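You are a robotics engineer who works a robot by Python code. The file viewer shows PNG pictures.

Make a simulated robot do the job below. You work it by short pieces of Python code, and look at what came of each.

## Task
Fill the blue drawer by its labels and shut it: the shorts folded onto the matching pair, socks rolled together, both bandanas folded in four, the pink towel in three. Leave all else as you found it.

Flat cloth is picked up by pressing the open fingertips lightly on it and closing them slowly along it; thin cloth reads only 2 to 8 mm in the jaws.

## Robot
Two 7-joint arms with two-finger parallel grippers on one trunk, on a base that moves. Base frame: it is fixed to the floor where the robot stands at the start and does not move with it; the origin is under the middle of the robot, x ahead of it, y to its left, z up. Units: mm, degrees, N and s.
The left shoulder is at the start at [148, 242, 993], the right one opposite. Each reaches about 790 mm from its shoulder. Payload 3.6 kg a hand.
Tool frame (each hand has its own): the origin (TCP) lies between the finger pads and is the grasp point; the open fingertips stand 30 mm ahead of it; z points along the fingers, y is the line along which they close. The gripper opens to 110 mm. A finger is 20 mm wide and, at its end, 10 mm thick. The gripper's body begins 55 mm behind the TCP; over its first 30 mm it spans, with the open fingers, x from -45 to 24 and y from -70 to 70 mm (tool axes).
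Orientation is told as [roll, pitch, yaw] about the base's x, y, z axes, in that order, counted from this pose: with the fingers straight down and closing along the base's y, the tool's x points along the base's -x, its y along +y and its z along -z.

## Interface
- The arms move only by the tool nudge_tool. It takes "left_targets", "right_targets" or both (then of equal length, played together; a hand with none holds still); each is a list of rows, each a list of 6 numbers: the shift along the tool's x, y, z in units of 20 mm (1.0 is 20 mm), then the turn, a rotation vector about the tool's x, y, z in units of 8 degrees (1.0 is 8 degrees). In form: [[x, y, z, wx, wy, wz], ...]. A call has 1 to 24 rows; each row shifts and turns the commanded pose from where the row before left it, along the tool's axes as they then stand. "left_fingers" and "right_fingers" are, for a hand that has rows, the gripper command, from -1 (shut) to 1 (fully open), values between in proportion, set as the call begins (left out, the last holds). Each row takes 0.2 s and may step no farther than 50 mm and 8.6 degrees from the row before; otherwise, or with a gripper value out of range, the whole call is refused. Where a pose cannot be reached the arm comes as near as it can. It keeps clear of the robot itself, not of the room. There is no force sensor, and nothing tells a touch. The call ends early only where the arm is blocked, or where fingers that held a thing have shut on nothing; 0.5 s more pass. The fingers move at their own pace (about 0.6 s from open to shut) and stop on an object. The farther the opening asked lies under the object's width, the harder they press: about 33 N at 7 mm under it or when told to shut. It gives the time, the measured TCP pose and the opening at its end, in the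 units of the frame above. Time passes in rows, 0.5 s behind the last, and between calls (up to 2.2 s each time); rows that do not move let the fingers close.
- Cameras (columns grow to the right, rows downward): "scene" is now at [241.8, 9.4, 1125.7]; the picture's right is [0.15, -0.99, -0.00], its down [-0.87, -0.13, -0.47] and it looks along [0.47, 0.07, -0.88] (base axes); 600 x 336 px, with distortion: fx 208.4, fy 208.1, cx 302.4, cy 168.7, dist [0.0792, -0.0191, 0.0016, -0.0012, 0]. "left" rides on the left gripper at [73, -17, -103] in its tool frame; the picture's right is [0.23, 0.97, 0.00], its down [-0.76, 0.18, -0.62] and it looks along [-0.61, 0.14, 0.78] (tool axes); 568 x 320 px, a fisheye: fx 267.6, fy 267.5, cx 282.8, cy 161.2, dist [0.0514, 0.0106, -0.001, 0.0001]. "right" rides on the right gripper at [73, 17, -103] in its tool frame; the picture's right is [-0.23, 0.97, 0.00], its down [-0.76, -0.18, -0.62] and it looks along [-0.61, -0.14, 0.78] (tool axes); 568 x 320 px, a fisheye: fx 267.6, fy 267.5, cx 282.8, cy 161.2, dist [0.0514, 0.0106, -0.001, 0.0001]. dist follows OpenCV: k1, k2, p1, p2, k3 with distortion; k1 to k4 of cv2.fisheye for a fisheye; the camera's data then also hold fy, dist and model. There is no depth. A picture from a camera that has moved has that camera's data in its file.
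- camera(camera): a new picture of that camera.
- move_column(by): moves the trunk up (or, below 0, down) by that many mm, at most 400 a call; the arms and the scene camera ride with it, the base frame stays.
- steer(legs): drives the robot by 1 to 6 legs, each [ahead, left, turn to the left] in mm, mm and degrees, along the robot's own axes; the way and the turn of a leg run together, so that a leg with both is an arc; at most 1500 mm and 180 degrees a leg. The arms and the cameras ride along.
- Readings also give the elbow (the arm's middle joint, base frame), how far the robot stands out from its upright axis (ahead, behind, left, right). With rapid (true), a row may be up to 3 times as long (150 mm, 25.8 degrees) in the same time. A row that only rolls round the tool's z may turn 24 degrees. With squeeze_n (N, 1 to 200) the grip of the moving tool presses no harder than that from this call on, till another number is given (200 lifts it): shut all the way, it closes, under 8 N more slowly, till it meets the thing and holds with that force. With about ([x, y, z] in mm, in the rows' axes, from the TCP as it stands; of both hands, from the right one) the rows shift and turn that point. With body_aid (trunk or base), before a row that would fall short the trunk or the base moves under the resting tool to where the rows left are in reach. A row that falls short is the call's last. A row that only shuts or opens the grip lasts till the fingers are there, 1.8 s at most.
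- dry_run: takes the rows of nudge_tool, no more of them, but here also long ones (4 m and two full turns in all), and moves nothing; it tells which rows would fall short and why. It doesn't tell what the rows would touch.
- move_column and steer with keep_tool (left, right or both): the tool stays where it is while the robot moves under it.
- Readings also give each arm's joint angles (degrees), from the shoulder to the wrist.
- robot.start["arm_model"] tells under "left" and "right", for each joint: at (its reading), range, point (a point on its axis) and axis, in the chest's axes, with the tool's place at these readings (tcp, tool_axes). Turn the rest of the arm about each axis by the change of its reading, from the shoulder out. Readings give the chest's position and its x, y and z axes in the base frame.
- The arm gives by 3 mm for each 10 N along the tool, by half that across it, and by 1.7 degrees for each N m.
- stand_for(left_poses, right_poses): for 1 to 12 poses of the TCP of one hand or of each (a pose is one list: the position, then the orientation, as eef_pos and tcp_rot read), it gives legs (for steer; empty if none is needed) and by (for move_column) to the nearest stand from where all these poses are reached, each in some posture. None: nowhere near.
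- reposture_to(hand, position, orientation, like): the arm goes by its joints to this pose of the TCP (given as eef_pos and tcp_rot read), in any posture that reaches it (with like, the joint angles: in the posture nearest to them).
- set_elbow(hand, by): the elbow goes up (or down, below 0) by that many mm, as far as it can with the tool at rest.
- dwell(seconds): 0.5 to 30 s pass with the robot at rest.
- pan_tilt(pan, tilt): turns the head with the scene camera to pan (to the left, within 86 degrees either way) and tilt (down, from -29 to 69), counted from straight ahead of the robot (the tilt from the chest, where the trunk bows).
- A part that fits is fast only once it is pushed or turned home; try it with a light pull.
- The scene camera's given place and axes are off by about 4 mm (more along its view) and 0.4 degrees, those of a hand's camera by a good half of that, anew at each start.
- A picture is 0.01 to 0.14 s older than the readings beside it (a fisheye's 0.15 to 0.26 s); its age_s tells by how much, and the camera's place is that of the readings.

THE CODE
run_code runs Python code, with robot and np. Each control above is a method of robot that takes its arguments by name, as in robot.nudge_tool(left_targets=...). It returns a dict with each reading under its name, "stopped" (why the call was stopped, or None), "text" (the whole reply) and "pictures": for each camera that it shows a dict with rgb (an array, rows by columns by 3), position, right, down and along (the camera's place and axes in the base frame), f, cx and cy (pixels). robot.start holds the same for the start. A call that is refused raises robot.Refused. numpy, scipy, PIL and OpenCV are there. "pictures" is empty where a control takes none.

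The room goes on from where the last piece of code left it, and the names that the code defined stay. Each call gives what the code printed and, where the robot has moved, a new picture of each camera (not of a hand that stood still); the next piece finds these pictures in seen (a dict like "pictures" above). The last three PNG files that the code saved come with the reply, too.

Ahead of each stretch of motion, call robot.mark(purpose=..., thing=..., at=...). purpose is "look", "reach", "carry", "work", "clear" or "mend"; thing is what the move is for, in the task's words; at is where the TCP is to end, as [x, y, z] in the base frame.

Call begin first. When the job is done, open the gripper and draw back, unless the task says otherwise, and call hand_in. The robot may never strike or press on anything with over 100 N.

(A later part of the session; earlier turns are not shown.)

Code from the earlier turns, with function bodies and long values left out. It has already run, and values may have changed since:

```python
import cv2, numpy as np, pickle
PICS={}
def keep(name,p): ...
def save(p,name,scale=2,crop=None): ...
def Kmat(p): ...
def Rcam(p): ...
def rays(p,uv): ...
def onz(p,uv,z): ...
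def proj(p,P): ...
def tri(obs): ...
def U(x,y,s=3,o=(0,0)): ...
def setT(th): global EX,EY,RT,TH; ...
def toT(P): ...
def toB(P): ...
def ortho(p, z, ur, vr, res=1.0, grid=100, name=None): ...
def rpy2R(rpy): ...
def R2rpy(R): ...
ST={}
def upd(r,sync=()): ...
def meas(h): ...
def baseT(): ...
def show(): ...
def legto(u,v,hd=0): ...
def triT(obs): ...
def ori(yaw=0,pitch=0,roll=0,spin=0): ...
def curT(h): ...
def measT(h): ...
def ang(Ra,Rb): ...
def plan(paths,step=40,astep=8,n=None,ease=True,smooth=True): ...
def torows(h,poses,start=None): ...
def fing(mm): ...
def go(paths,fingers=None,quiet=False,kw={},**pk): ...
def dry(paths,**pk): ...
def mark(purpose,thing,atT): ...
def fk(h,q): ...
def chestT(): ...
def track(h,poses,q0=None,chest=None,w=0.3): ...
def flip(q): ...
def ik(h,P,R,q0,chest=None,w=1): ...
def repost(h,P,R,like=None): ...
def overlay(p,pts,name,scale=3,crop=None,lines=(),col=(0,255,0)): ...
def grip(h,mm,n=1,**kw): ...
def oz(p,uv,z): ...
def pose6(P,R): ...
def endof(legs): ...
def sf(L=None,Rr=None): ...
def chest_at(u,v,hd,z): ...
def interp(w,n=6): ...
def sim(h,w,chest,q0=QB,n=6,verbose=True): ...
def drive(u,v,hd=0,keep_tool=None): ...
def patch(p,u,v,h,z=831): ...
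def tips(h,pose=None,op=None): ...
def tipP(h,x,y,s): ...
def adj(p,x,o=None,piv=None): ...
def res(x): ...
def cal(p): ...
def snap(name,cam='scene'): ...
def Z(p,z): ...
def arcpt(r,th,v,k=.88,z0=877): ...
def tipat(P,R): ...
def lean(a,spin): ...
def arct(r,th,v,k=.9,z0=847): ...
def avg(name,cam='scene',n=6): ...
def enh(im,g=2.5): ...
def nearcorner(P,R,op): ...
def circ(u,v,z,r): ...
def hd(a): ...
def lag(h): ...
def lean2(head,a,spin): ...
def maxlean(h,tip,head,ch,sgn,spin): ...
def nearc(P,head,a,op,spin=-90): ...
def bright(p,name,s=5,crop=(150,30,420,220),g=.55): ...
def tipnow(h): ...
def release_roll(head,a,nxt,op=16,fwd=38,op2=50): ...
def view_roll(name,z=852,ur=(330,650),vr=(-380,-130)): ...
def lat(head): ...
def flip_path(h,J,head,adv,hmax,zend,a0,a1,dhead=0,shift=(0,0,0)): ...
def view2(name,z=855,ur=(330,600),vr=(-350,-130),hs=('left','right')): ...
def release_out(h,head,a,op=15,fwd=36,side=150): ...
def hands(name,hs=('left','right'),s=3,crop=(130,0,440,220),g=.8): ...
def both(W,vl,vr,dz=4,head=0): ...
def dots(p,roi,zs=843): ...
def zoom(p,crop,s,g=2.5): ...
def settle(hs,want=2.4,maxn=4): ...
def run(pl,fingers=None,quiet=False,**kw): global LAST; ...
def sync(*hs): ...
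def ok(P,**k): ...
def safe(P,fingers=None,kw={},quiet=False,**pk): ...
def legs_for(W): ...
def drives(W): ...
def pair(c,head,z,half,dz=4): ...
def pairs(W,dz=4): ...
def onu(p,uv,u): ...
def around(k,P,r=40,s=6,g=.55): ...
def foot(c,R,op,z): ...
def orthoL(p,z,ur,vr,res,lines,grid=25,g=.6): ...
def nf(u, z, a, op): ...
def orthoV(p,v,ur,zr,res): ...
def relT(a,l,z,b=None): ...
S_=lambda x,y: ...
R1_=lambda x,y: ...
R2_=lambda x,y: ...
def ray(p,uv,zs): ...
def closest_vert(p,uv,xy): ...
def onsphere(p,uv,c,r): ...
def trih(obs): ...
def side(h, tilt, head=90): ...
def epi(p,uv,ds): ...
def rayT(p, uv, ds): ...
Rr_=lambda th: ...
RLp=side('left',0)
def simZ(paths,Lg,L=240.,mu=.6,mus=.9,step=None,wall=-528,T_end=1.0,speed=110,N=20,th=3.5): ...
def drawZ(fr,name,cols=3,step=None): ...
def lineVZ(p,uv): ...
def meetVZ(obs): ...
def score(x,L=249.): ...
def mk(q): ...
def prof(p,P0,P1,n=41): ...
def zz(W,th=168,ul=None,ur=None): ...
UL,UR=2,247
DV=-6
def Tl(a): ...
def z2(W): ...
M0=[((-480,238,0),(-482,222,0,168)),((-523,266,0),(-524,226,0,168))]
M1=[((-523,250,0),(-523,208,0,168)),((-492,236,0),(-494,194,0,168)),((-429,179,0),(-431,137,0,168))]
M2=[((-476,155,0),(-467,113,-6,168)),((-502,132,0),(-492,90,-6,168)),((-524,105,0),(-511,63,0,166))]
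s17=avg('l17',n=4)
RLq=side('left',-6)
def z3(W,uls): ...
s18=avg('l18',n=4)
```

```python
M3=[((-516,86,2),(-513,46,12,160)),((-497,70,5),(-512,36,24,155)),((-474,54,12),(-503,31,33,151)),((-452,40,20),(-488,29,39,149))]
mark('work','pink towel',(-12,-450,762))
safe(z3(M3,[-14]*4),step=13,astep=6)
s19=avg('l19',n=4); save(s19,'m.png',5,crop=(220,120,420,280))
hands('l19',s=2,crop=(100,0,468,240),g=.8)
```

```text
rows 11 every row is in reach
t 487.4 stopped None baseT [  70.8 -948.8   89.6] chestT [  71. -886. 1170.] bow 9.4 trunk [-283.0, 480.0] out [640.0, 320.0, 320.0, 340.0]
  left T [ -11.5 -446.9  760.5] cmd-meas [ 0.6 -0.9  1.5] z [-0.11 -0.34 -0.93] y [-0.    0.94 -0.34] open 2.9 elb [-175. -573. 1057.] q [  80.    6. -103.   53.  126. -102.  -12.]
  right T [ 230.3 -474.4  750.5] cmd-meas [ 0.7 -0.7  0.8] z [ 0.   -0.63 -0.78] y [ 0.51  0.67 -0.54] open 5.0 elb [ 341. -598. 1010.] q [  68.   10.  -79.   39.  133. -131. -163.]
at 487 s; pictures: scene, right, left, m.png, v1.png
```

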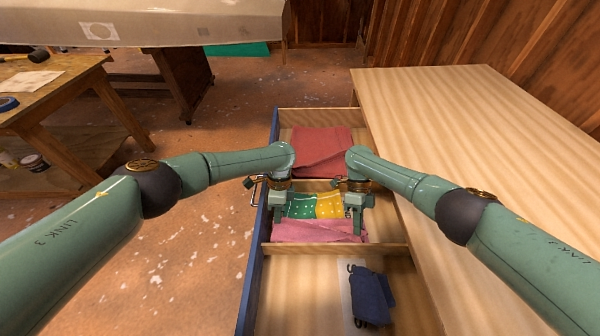

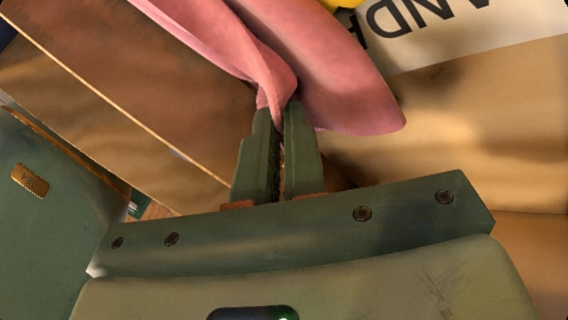

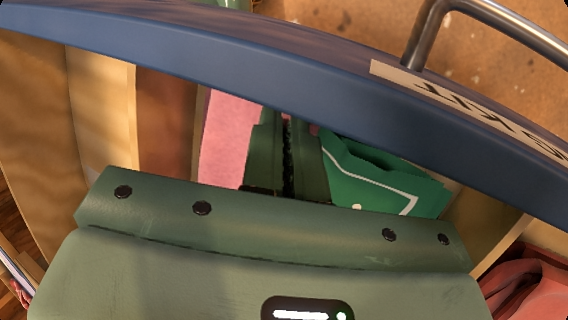

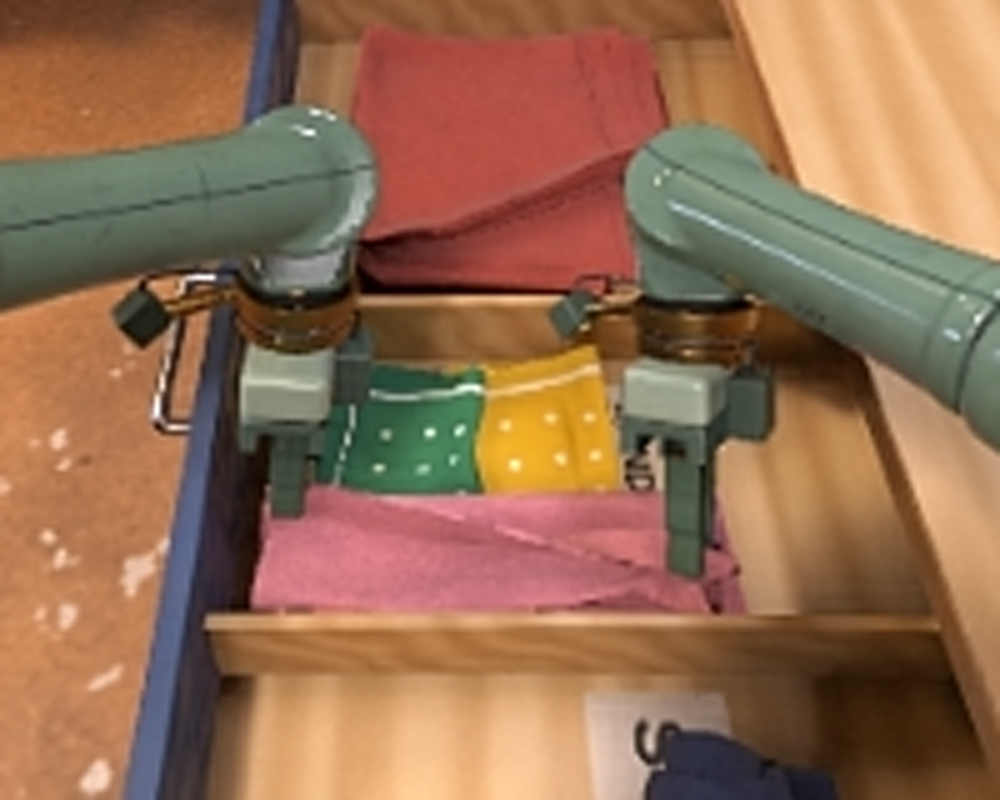

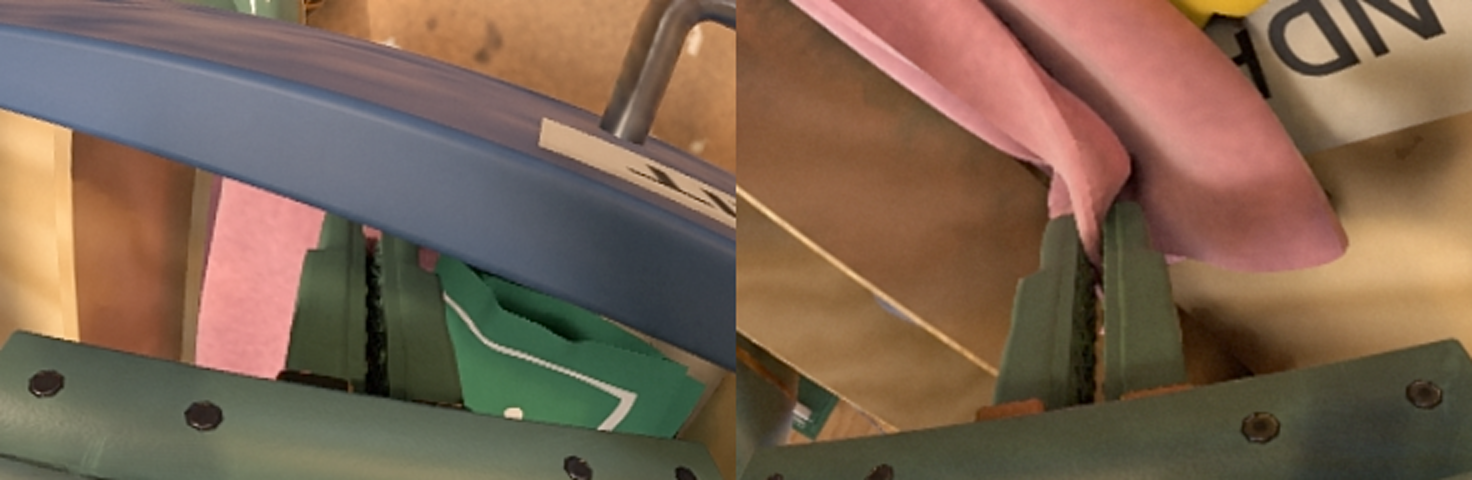

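```python
mark('clear','pink towel',(228,-455,815))
Rq=Tl(39)@Rr_(149)
P={'right':[tipat((231,-492,735),Rq),tipat((231,-478,746),Tl(33)@Rr_(147)),tipat((229,-466,785),Tl(20)@Rr_(140))]}
assert ok(P,step=14)
run({'right':[P['right'][0]]},{'right':30},quiet=True,squeeze_n=200)
go({'right':P['right'][1:]},step=14)
s20=avg('l20',n=4); save(s20,'m.png',5,crop=(220,120,420,280))
r=snap('l20_r','right'); bright(r,'m2.png',2,(0,0,568,320),.8)
```

```text
rows 6 every row is in reach
t 489.8 stopped None baseT [  70.8 -948.8   89.6] chestT [  71. -886. 1170.] bow 9.4 trunk [-283.0, 480.0] out [620.0, 320.0, 320.0, 420.0]
  left T [ -11.8 -446.9  760.4] cmd-meas [ 0.9 -0.9  1.6] z [-0.11 -0.34 -0.93] y [-0.    0.94 -0.34] open 2.9 elb [-175. -573. 1057.] q [  80.    6. -103.   53.  126. -102.  -12.]
  right T [ 228.7 -454.8  811.8] cmd-meas [ 0.3 -0.9  1.4] z [ 0.   -0.34 -0.94] y [ 0.64  0.72 -0.26] open 30.2 elb [ 419. -603. 1039.] q [  72.   25.  -79.   73.  122. -119. -143.]
at 490 s; pictures: scene, right, m.png, m2.png
```

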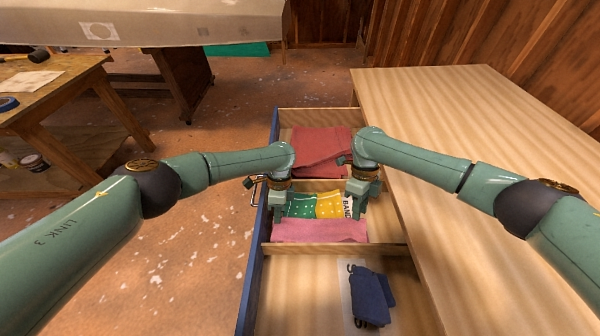

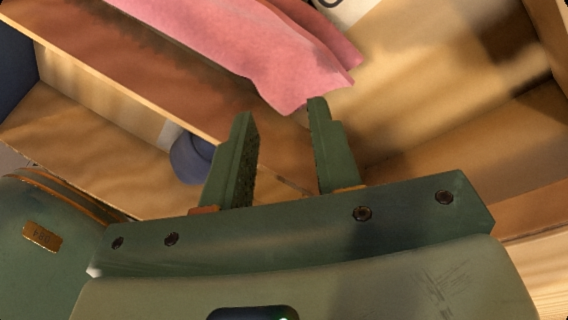

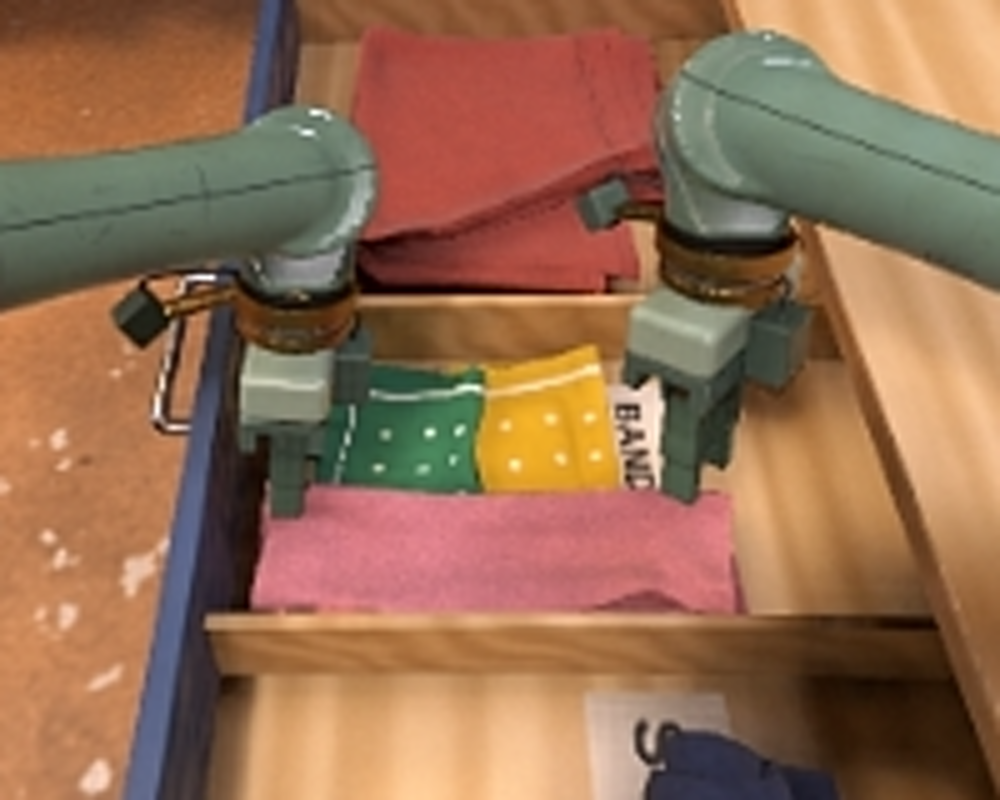

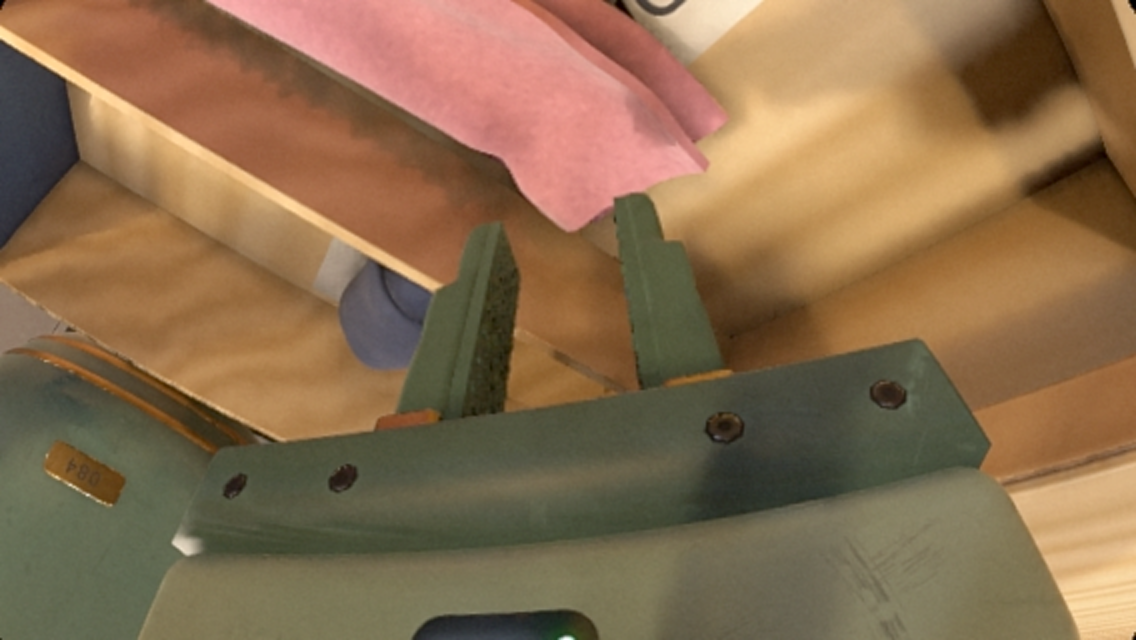

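```python
mark('clear','pink towel',(10,-490,900))
Rl_=curT('left')[1]
run({'left':[tipat((-13,-456,738),Rl_)]},{'left':20},quiet=True,squeeze_n=200)
P={'left':[tipat((-12,-442,752),Rl_),tipat((0,-445,800),Tl(10)@RLq),((40,-480,900),RLp)],'right':[((229,-460,830),Tl(15)@Rr_(125)),((225,-475,870),Tl(6)@Rr_(85)),((215,-495,915),Rr_(0))]}
safe(P,step=25,astep=8)
s21=avg('l21',n=5); save(s21,'m.png',5,crop=(220,110,440,336))
hands('l21',s=2,crop=(50,0,518,260),g=.8)
```

```text
rows 19 every row is in reach
t 494.8 stopped None baseT [  70.8 -948.8   89.6] chestT [  71. -886. 1170.] bow 9.4 trunk [-283.0, 480.0] out [520.0, 320.0, 370.0, 470.0]
  left T [  39.1 -479.   898. ] cmd-meas [ 0.9 -1.   2. ] z [-0. -0. -1.] y [ 0.  1. -0.] open 19.8 elb [-231. -559. 1154.] q [  98.   17. -103.   96.  115.  -92.   17.]
  right T [ 214.6 -494.6  913.6] cmd-meas [ 0.4 -0.4  1.4] z [-0. -0. -1.] y [ 0. -1.  0.] open 30.2 elb [ 481. -603. 1147.] q [ 96.  37. -97. 110. 114. -98.  13.]
at 495 s; pictures: scene, right, left, m.png, v1.png
```

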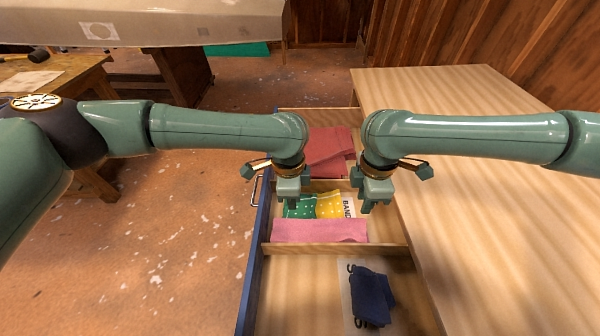

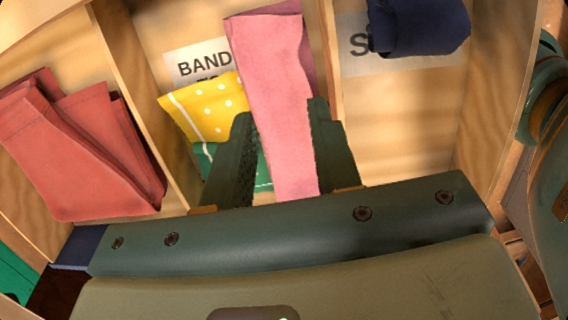

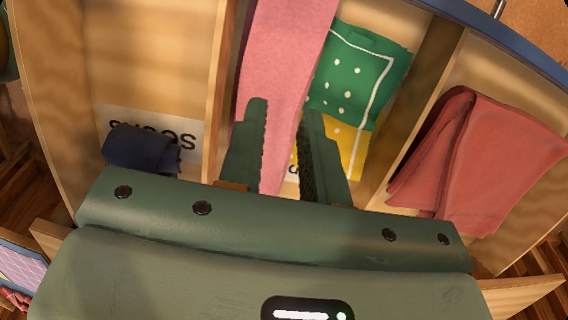

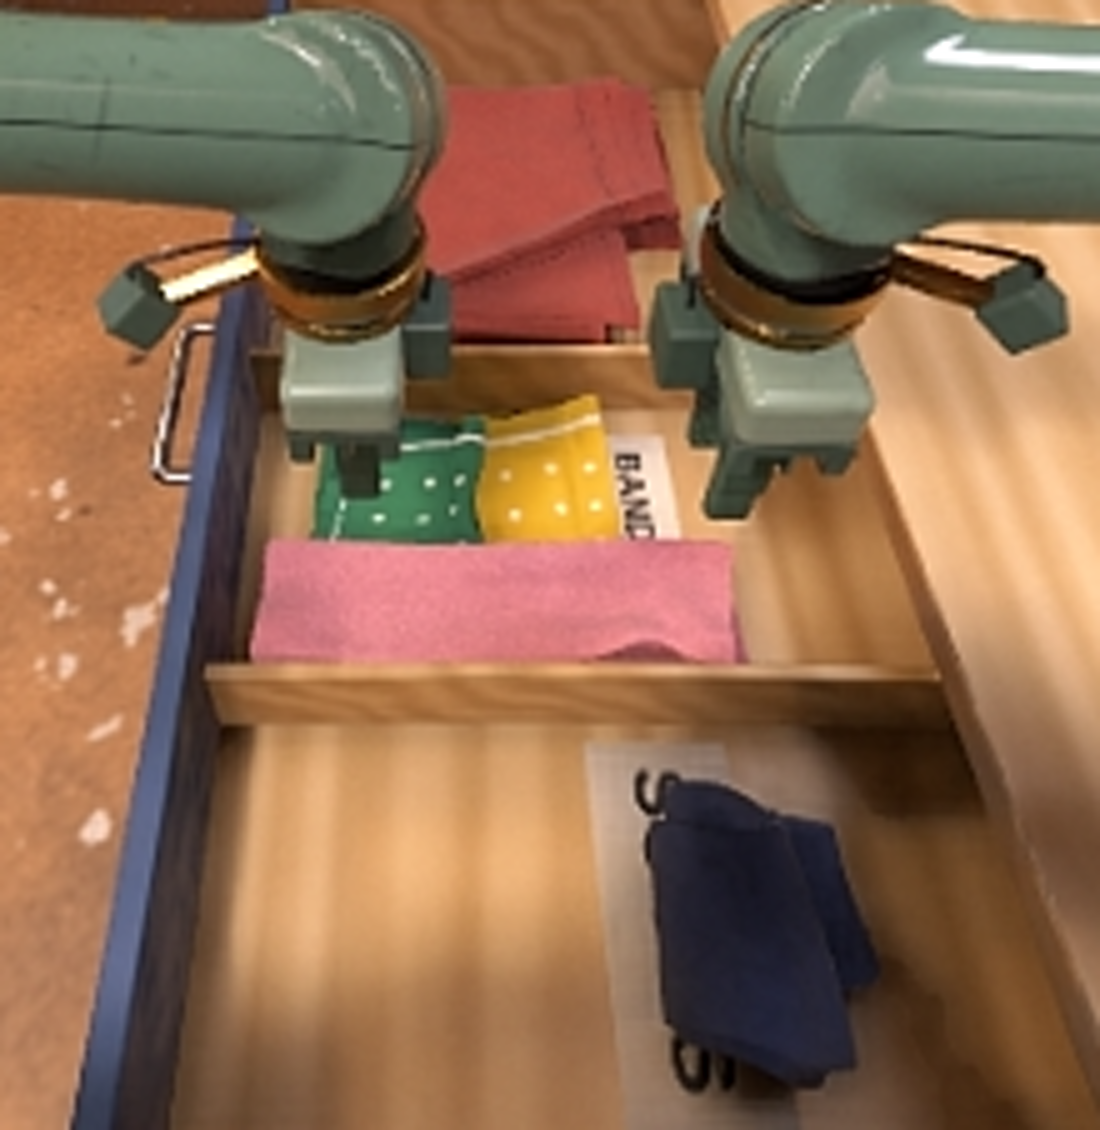

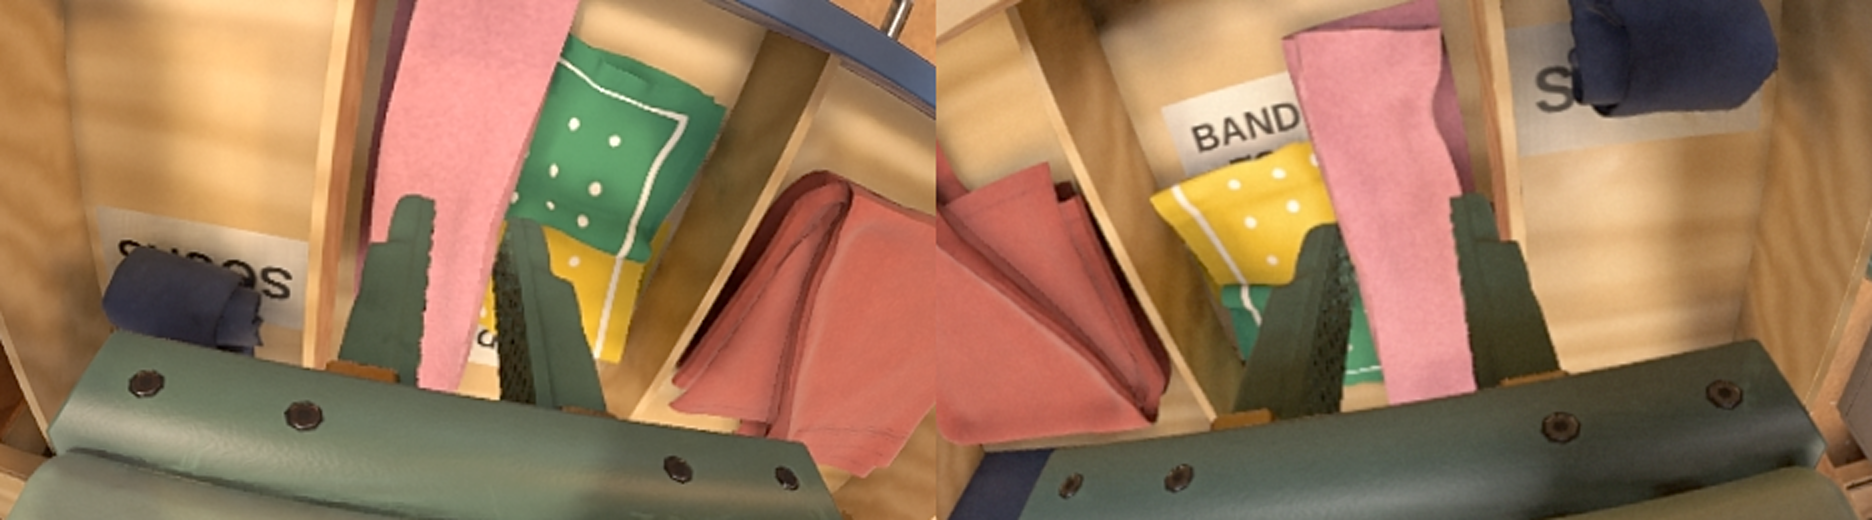

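```python
save(np.concatenate([orthoL(p_,722,(-50,340),(-560,-300),.5,[],g=1) for p_ in (s21,PICS['l21_l'],PICS['l21_r'])],1),'o1.png',1)
mark('reach','blue drawer',(-105,-336,740))
drives([(-200,-950,60),(-385,-515,0)])
p=avg('m1',n=5); save(p,'m.png',3,crop=(100,90,500,320))
```

```text
t 499.8 stopped None baseT [-384.8 -521.9    0. ] chestT [-324. -518. 1170.] bow 9.4 trunk [-283.0, 480.0] out [520.0, 310.0, 370.0, 470.0]
  left T [  82.3 -483.1  898.1] cmd-meas [0. 0. 0.] z [-0.  0. -1.] y [ 1.  0. -0.] open 19.8 elb [   0. -213. 1153.] q [  98.   17. -103.   96.  115.  -92.   17.]
  right T [  68.5 -658.5  913.5] cmd-meas [0. 0. 0.] z [-0.  0. -1.] y [-1.   -0.01  0.  ] open 30.2 elb [ -38. -925. 1147.] q [ 96.  37. -97. 110. 114. -98.  14.]
at 500 s; pictures: scene, right, left, o1.png, m.png
```

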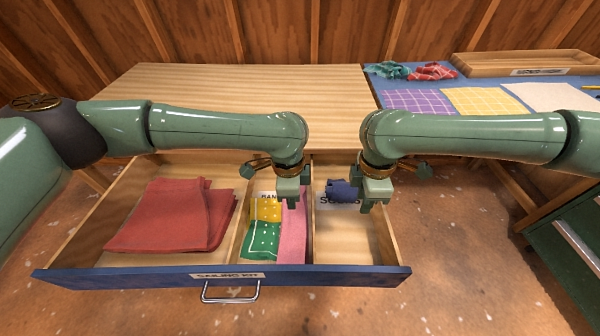

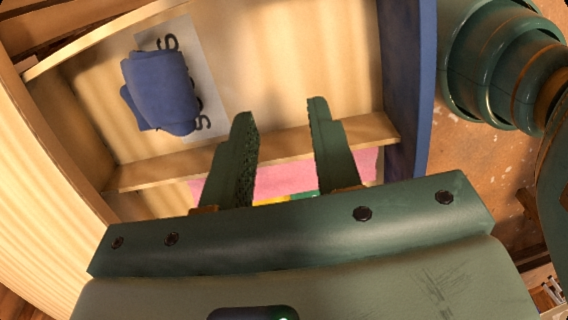

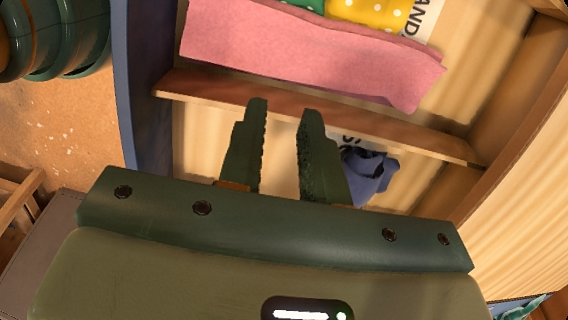

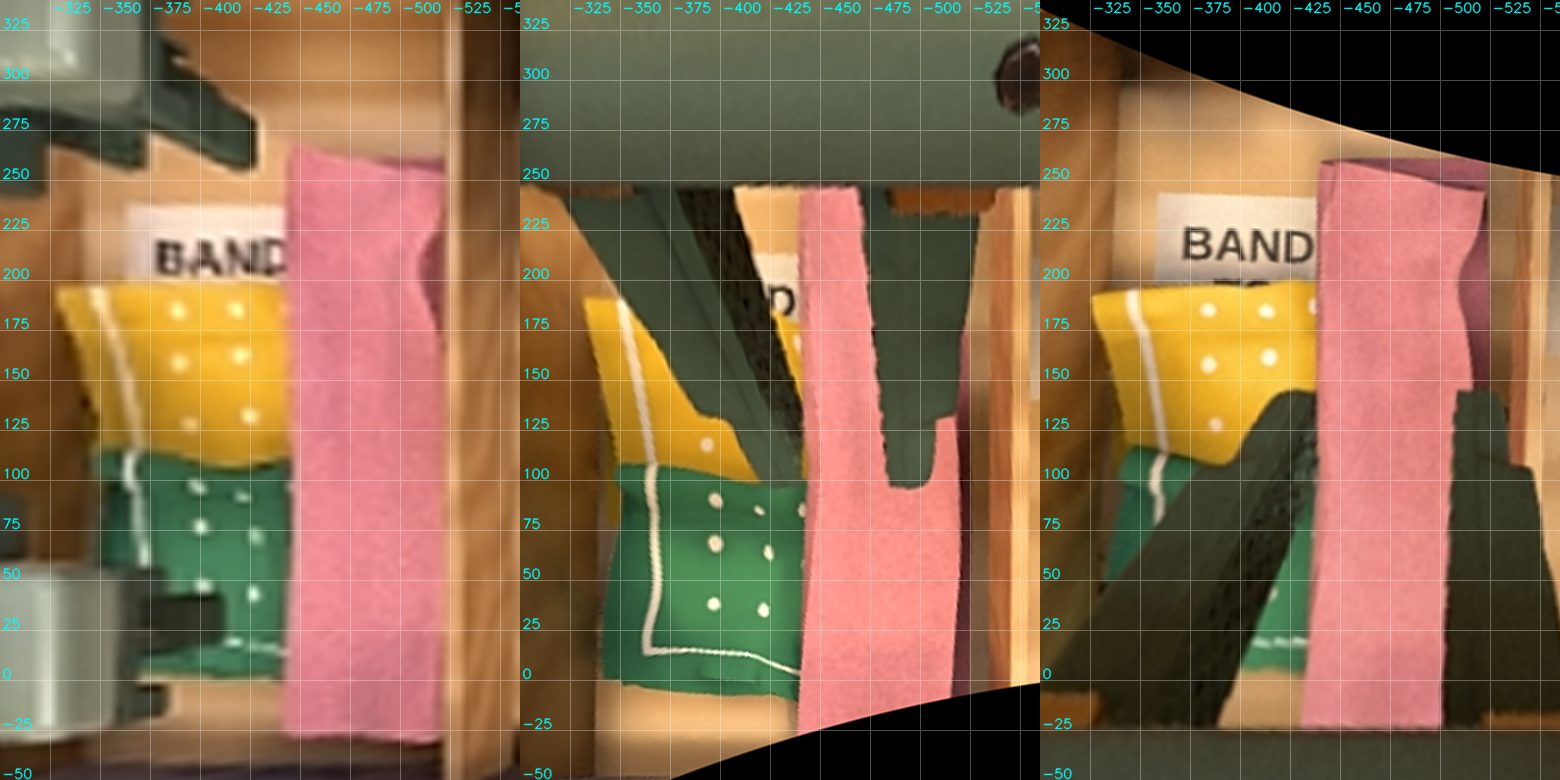

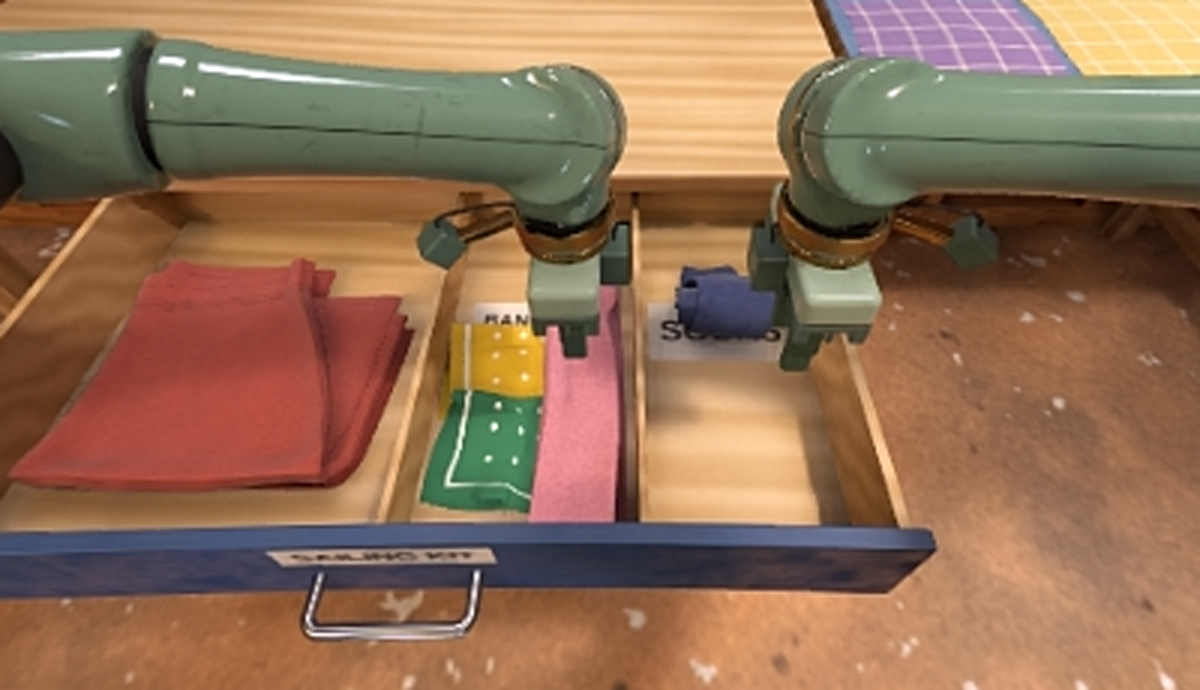

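```python
m1=PICS['m1']
print(oz(m1,[U(318,633,3,(100,90)),U(455,633,3,(100,90))],736))
print('shorts corner',triT([(m1,U(303,260,3,(100,90))),(PICS['l21'],U(668,192,5,(220,110)))]))
def oL(p): return ori(0,p,0,90)
Lh=oL(-55); HLp=np.array([-104,-338,739.])
P={'left':[((50,-400,905),oL(-32)),((0,-350,885),oL(-58)),((-72,-338,862),oL(-70)),((-135,-338,822),oL(-66)),(HLp-52*Lh[:,2],Lh)]}
o=sim('left',[curT('left')]+P['left']+[(HLp,Lh),((287,-338,739),Lh)],chestT(),q0=ST['left_joint angles']); print(max(a[0][3] for a in o))
dry(P)
```

```text
[[-104.  -283.1  736. ]
 [-105.8 -390.7  736. ]]
shorts corner (array([ 272.9, -144.1,  747. ]), [1.8, 1.8])
    left [  91.   18.  -93.   95.  113. -103.   20.] err 0.0 0.0 elb [  -4. -209. 1118.]
    left [  87.   37. -100.  131.   74. -107.   43.] err 0.0 0.0 elb [ -46. -113. 1105.]
    left [  65.   47. -107.  142.   26. -121.   51.] err 10.1 1.7 elb [-121.  -66. 1027.]
    left [  36.   51. -105.  142.  -13. -120.   46.] err 0.0 0.0 elb [-215.  -54.  966.]
    left [  14.   51.  -96.  137.  -29. -112.   41.] err 0.0 0.0 elb [-292.  -53.  947.]
    left [   6.   50.  -85.  133.  -25. -100.   35.] err 0.0 0.0 elb [-318.  -57.  944.]
    left [  7.  47. -78. 125. -23. -90.  31.] err 0.0 0.0 elb [-310.  -66.  934.]
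    left [ 54.  22. -72.  62.   7. -44.  -2.] err 0.0 0.0 elb [ -88. -186.  961.]
142.0
rows 14 left hand would fall short: row 9, 11, 12 (row 9: joint 4 at its end (1 is at the shoulder); short by 23.0 mm and 4.0 degrees; another posture of the arm reaches the last pose; with body_aid the robot looks for a place from which the rows are in reach)
at 500 s; pictures: scene
```

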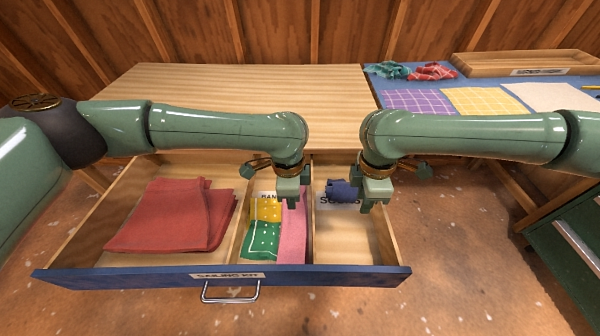

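```python
P={'left':[((62,-410,893),oL(-45)),((12,-360,877),oL(-72)),((-62,-342,866),oL(-79)),((-135,-338,818),oL(-70)),(HLp-52*Lh[:,2],Lh)]}
o=sim('left',[curT('left')]+P['left'],chestT(),q0=ST['left_joint angles']); print(max(a[0][3] for a in o))
safe(P,{'left':42})
r=snap('m2_l','left'); overlay(r,[(-99,-400,735),(-99,-271,735),(-99,-336,735),HLp+[6,0,-4]],'m.png',2)
p=avg('m2',n=5); save(p,'m2.png',3,crop=(50,130,450,320))
```

```text
left [  91.   18.  -93.   95.  113. -103.   20.] err 0.0 0.0 elb [  -4. -209. 1118.]
    left [  82.   34. -104.  131.   56. -112.   49.] err 0.0 0.0 elb [ -46. -126. 1078.]
    left [  58.   44. -109.  136.    5. -121.   52.] err 0.0 0.0 elb [-131.  -80.  997.]
    left [  32.   49. -102.  136.  -25. -117.   46.] err 0.0 0.0 elb [-224.  -59.  957.]
    left [  11.   50.  -93.  134.  -36. -109.   42.] err 0.0 0.0 elb [-303.  -55.  945.]
    left [  4.  50. -83. 133. -26. -98.  33.] err 0.0 0.0 elb [-326.  -57.  944.]
136.7464931288903
rows 17 every row is in reach
t 503.5 stopped None baseT [-384.7 -521.8    0. ] chestT [-325. -518. 1170.] bow 9.4 trunk [-283.0, 480.0] out [510.0, 310.0, 520.0, 470.0]
  left T [-146.6 -338.1  768.6] cmd-meas [0.  0.1 0.2] z [ 0.82  0.   -0.57] y [ 0.57 -0.    0.82] open 41.8 elb [-205.  -76.  949.] q [  38.   44. -121.  133.   -1. -128.   65.]
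  right T [  68.3 -658.6  913.5] cmd-meas [0.2 0.2 0. ] z [-0.  0. -1.] y [-1.   -0.01  0.  ] open 30.2 elb [ -38. -925. 1147.] q [ 96.  37. -97. 110. 114. -98.  14.]
at 504 s; pictures: scene, left, m.png, m2.png
```

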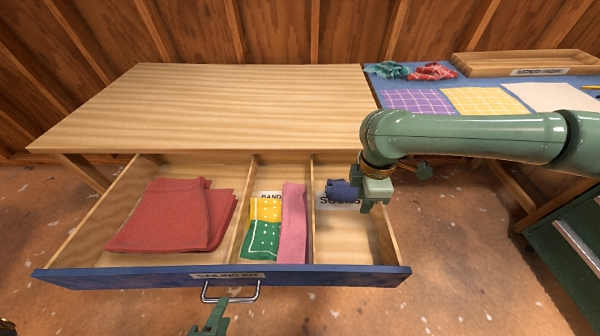

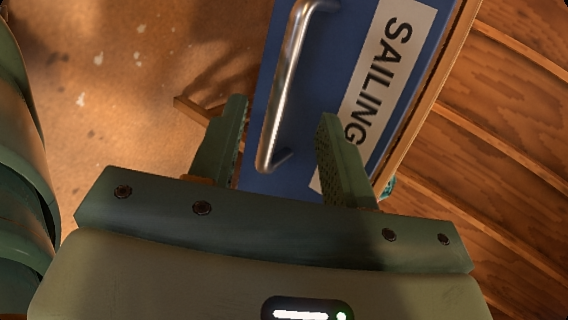

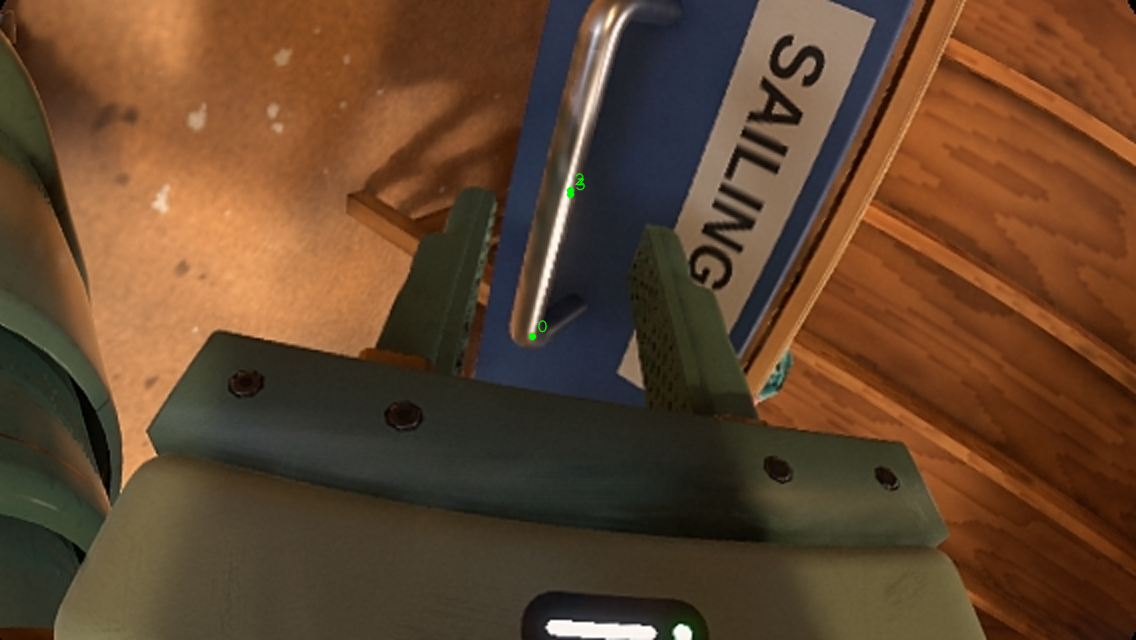

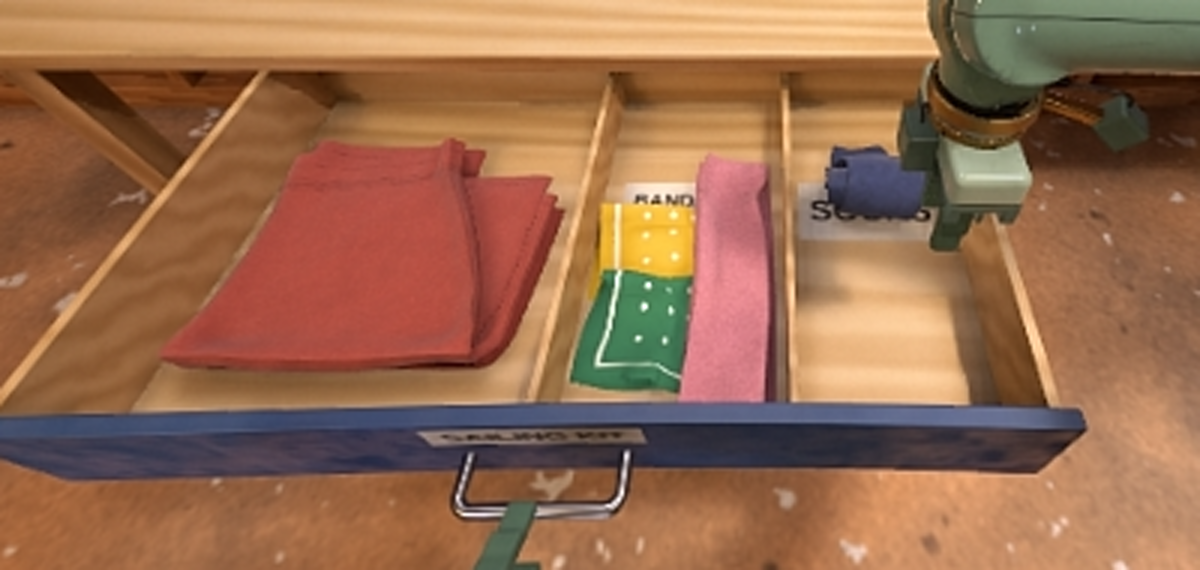

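```python
import inspect
print(curT('left'),measT('left'),baseT())
print(HLp)
```

```text
(array([-146.596, -338.   ,  768.826]), array([[ 0.   ,  0.574,  0.819],
       [ 1.   ,  0.   , -0.   ],
       [-0.   ,  0.819, -0.574]])) (array([-146.618, -338.135,  768.6  ]), array([[-0.002,  0.572,  0.82 ],
       [ 1.   , -0.002,  0.003],
       [ 0.003,  0.82 , -0.572]])) [-384.739 -521.832    0.   ]
[-104. -338.  739.]
at 504 s; pictures: none, as the robot has not moved
```

```python
mark('reach','blue drawer handle',[-104.5,-338,738.5])
safe({'left':[(np.array([-104.5,-338,738.5]),Lh)]})
r=grip('left',0,squeeze_n=200)
print(measT('left')[0]-curT('left')[0])
```

```text
rows 2 every row is in reach
t 504.4 stopped None baseT [-384.8 -521.8    0. ] chestT [-325. -519. 1170.] bow 9.4 trunk [-283.0, 480.0] out [510.0, 310.0, 510.0, 470.0]
  left T [-105.3 -337.8  738.2] cmd-meas [ 0.8 -0.2  0.3] z [ 0.82  0.   -0.57] y [ 0.57 -0.    0.82] open 41.8 elb [-176.  -85.  956.] q [  45.   42. -122.  125.    1. -118.   65.]
  right T [  68.1 -658.5  913.5] cmd-meas [0.4 0.  0. ] z [-0.  0. -1.] y [-1.   -0.01  0.  ] open 30.2 elb [ -38. -925. 1147.] q [ 96.  37. -97. 110. 114. -98.  14.]
t 505.0 stopped None baseT [-384.7 -521.8    0. ] chestT [-325. -519. 1170.] bow 9.4 trunk [-283.0, 480.0] out [510.0, 310.0, 510.0, 470.0]
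  left T [-104.7 -337.6  738.4] cmd-meas [ 0.2 -0.4  0.1] z [ 0.82  0.   -0.57] y [ 0.57 -0.    0.82] open 11.5 elb [-176.  -84.  957.] q [  45.   42. -122.  125.    1. -118.   65.]
  right T [  68.3 -658.6  913.7] cmd-meas [ 0.2  0.2 -0.2] z [-0.  0. -1.] y [-1.   -0.01  0.  ] open 30.2 elb [ -38. -925. 1147.] q [ 96.  37. -97. 110. 114. -98.  14.]
[-0.242  0.368 -0.1  ]
at 505 s; pictures: scene, left
```

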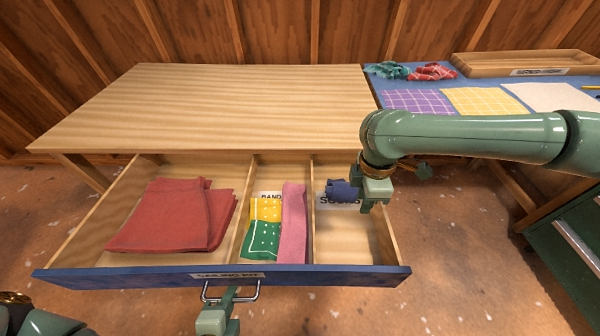

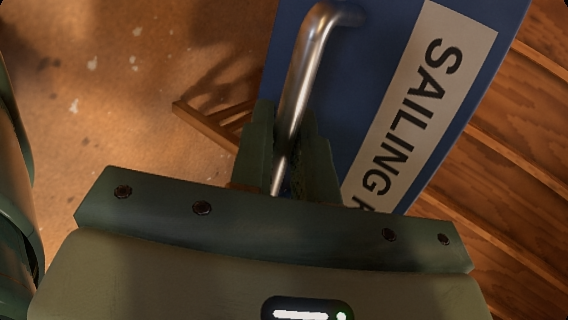

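```python
mark('work','blue drawer',[283,-338,738.5])
safe({'left':[(np.array([130,-338,738.5]),Lh)]},step=20)
print(curT('left')[0]-measT('left')[0])
```

```text
rows 13 every row is in reach
t 508.0 stopped None baseT [-384.7 -521.8    0. ] chestT [-326. -519. 1170.] bow 9.4 trunk [-283.0, 480.0] out [540.0, 310.0, 480.0, 470.0]
  left T [ 123.6 -337.8  737.7] cmd-meas [ 6.4 -0.2  0.8] z [ 0.81 -0.   -0.58] y [ 0.58 -0.    0.81] open 11.5 elb [ -73. -118. 1031.] q [  72.   35. -120.  101.   12.  -78.   50.]
  right T [  67.5 -658.4  914. ] cmd-meas [ 1.  -0.1 -0.5] z [-0.  0. -1.] y [-1.   -0.01  0.  ] open 30.2 elb [ -38. -925. 1147.] q [ 96.  37. -97. 110. 114. -98.  14.]
[ 6.404 -0.242  0.8  ]
at 508 s; pictures: scene, left
```

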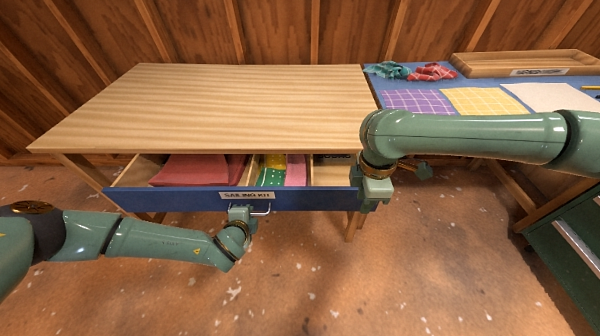

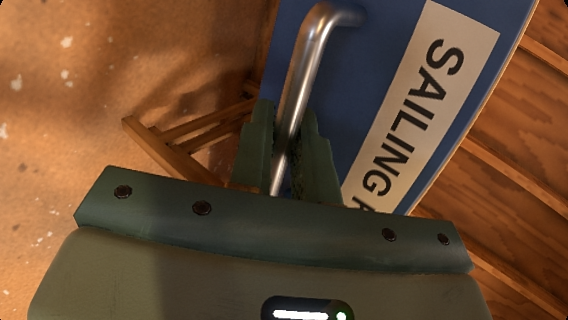

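```python
safe({'left':[(np.array([276,-338,738.5]),Lh)]},step=20)
print(curT('left')[0]-measT('left')[0])
```

```text
rows 9 every row is in reach
t 510.2 stopped None baseT [-384.7 -521.8    0. ] chestT [-326. -519. 1170.] bow 9.4 trunk [-283.0, 480.0] out [690.0, 310.0, 410.0, 470.0]
  left T [ 269.6 -338.2  737.8] cmd-meas [6.4 0.2 0.7] z [ 0.81 -0.   -0.58] y [ 0.58 -0.    0.81] open 11.5 elb [ -32. -185. 1045.] q [  78.   22. -121.   67.   15.  -48.   39.]
  right T [  67.5 -658.3  913.9] cmd-meas [ 1.  -0.2 -0.4] z [-0.  0. -1.] y [-1.   -0.01  0.  ] open 30.2 elb [ -38. -925. 1147.] q [ 96.  37. -97. 110. 114. -98.  14.]
[6.403 0.241 0.7  ]
at 510 s; pictures: scene, left
```

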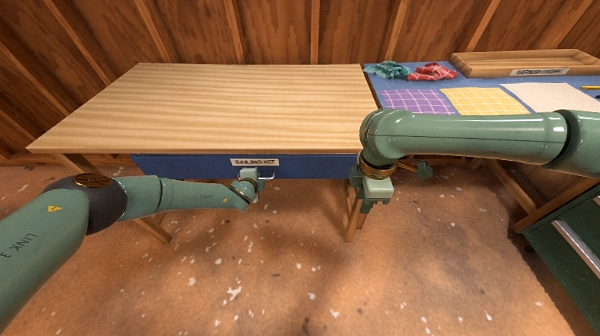

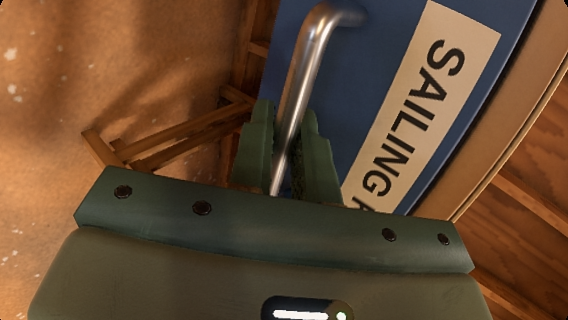

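```python
prev=measT('left')[0][0]
for u in (284,288.5,292,295,298):
    run({'left':[(np.array([u,-338,738.5]),Lh)]},quiet=True)
    m=measT('left')[0]; print(u,m,u-m[0])
    if u-m[0]>8.3: break
show()
```

```text
284 [ 278.363 -338.179  738.1  ] 5.636831879918191
288.5 [ 282.764 -338.101  738.   ] 5.736390205492171
292 [ 284.823 -338.009  738.   ] 7.17685270847096
295 [ 284.917 -338.044  738.   ] 10.08306381500978
t 512.2 stopped None baseT [-385.  -521.9    0. ] chestT [-327. -518. 1170.] bow 9.3 trunk [-283.0, 480.0] out [700.0, 310.0, 400.0, 470.0]
  left T [ 284.9 -338.   738. ] cmd-meas [10.1  0.   0.5] z [ 0.81 -0.   -0.58] y [ 0.58 -0.    0.81] open 11.9 elb [ -29. -198. 1042.] q [  78.   19. -121.   62.   16.  -44.   37.]
  right T [  66.2 -658.3  914.6] cmd-meas [ 2.3 -0.2 -1.1] z [-0.  0. -1.] y [-1.   -0.01  0.  ] open 30.2 elb [ -38. -925. 1147.] q [ 96.  37. -97. 110. 114. -98.  14.]
at 512 s; pictures: scene, left
```

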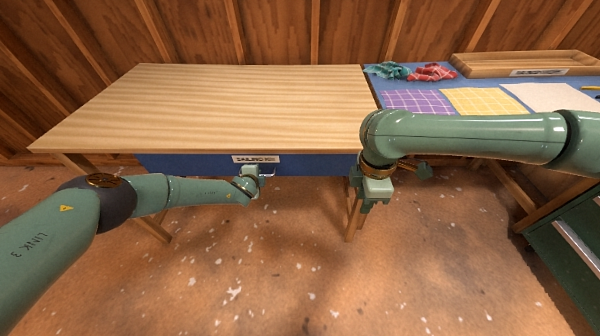

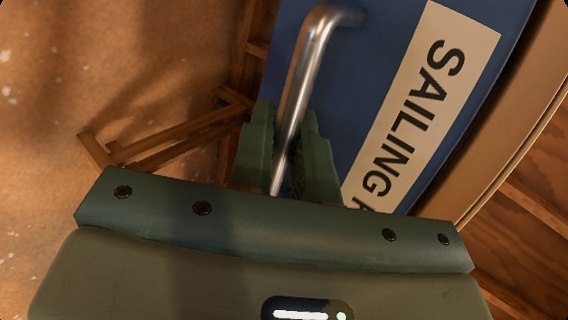

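```python
p0=np.array([285.5,-338,738.3])
p1=p0-60*Lh[:,2]
p2=np.array([110,-330,860])
mark('clear','blue drawer handle',p2)
run({'left':[(p0,Lh)]},quiet=True)
grip('left',42,n=1)
print(ok({'left':[(p1,Lh),(p2,Lh)]}))
safe({'left':[(p1,Lh)]},step=30)
```

```text
t 513.3 stopped None baseT [-384.8 -521.8    0. ] chestT [-324. -519. 1170.] bow 9.4 trunk [-283.0, 480.0] out [710.0, 310.0, 400.0, 470.0]
  left T [ 283.6 -337.7  736.9] cmd-meas [ 1.9 -0.3  1.4] z [ 0.82  0.   -0.58] y [ 0.58 -0.    0.82] open 40.7 elb [ -31. -194. 1042.] q [  78.   20. -120.   63.   15.  -45.   37.]
  right T [  68.2 -658.7  913.5] cmd-meas [0.3 0.2 0. ] z [-0.  0. -1.] y [-1.   -0.01  0.  ] open 30.2 elb [ -38. -925. 1147.] q [ 96.  37. -97. 110. 114. -98.  14.]
rows 7 every row is in reach
True
rows 2 every row is in reach
t 514.2 stopped None baseT [-384.7 -521.8    0. ] chestT [-324. -519. 1169.] bow 9.5 trunk [-283.0, 480.0] out [660.0, 310.0, 450.0, 470.0]
  left T [ 236.8 -337.9  773.1] cmd-meas [-0.4 -0.1 -0.4] z [ 0.82  0.   -0.57] y [ 0.57 -0.    0.82] open 41.8 elb [ -38. -149. 1067.] q [  82.   29. -120.   85.   18.  -60.   40.]
  right T [  68.2 -659.   913.3] cmd-meas [0.3 0.5 0.2] z [-0.  0. -1.] y [-1.   -0.01  0.  ] open 30.2 elb [ -38. -925. 1146.] q [ 96.  37. -97. 110. 114. -98.  14.]
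at 514 s; pictures: scene, left
```

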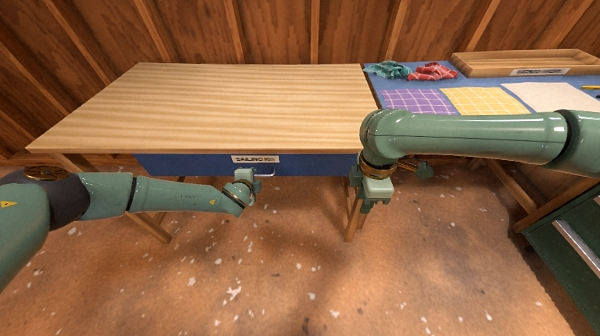

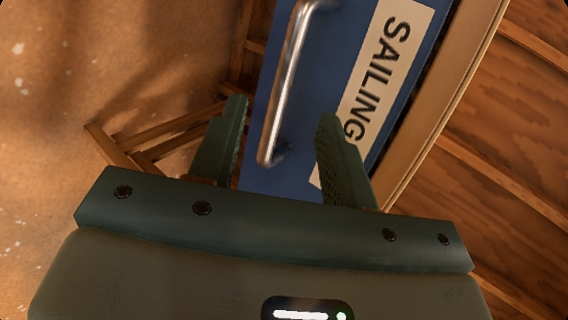

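```python
p2=np.array([90,-330,830])
pr,Rr=curT('right')
mark('clear','blue drawer handle',p2)
safe({'left':[(p2,Lh)],'right':[(pr,Rr)]},fingers={'left':110,'right':110})
for k in ('j1','j2_r'):
    p=PICS[k]; print(k,type(p),p.keys() if hasattr(p,'keys') else None)
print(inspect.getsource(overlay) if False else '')
```

```text
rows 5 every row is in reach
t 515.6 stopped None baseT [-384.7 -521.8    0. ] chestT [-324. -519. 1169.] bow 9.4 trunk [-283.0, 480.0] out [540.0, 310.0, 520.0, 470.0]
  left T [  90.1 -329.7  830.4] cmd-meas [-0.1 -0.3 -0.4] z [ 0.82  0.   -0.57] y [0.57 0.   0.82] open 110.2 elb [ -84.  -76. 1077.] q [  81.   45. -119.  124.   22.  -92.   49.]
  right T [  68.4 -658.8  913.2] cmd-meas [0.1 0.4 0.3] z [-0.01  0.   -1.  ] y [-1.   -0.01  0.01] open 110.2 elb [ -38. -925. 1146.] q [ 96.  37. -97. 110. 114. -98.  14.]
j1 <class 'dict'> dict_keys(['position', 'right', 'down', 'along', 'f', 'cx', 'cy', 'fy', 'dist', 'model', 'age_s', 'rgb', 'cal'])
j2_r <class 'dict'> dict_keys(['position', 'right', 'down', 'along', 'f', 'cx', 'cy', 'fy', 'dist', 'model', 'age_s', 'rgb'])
at 516 s; pictures: scene, right, left
```

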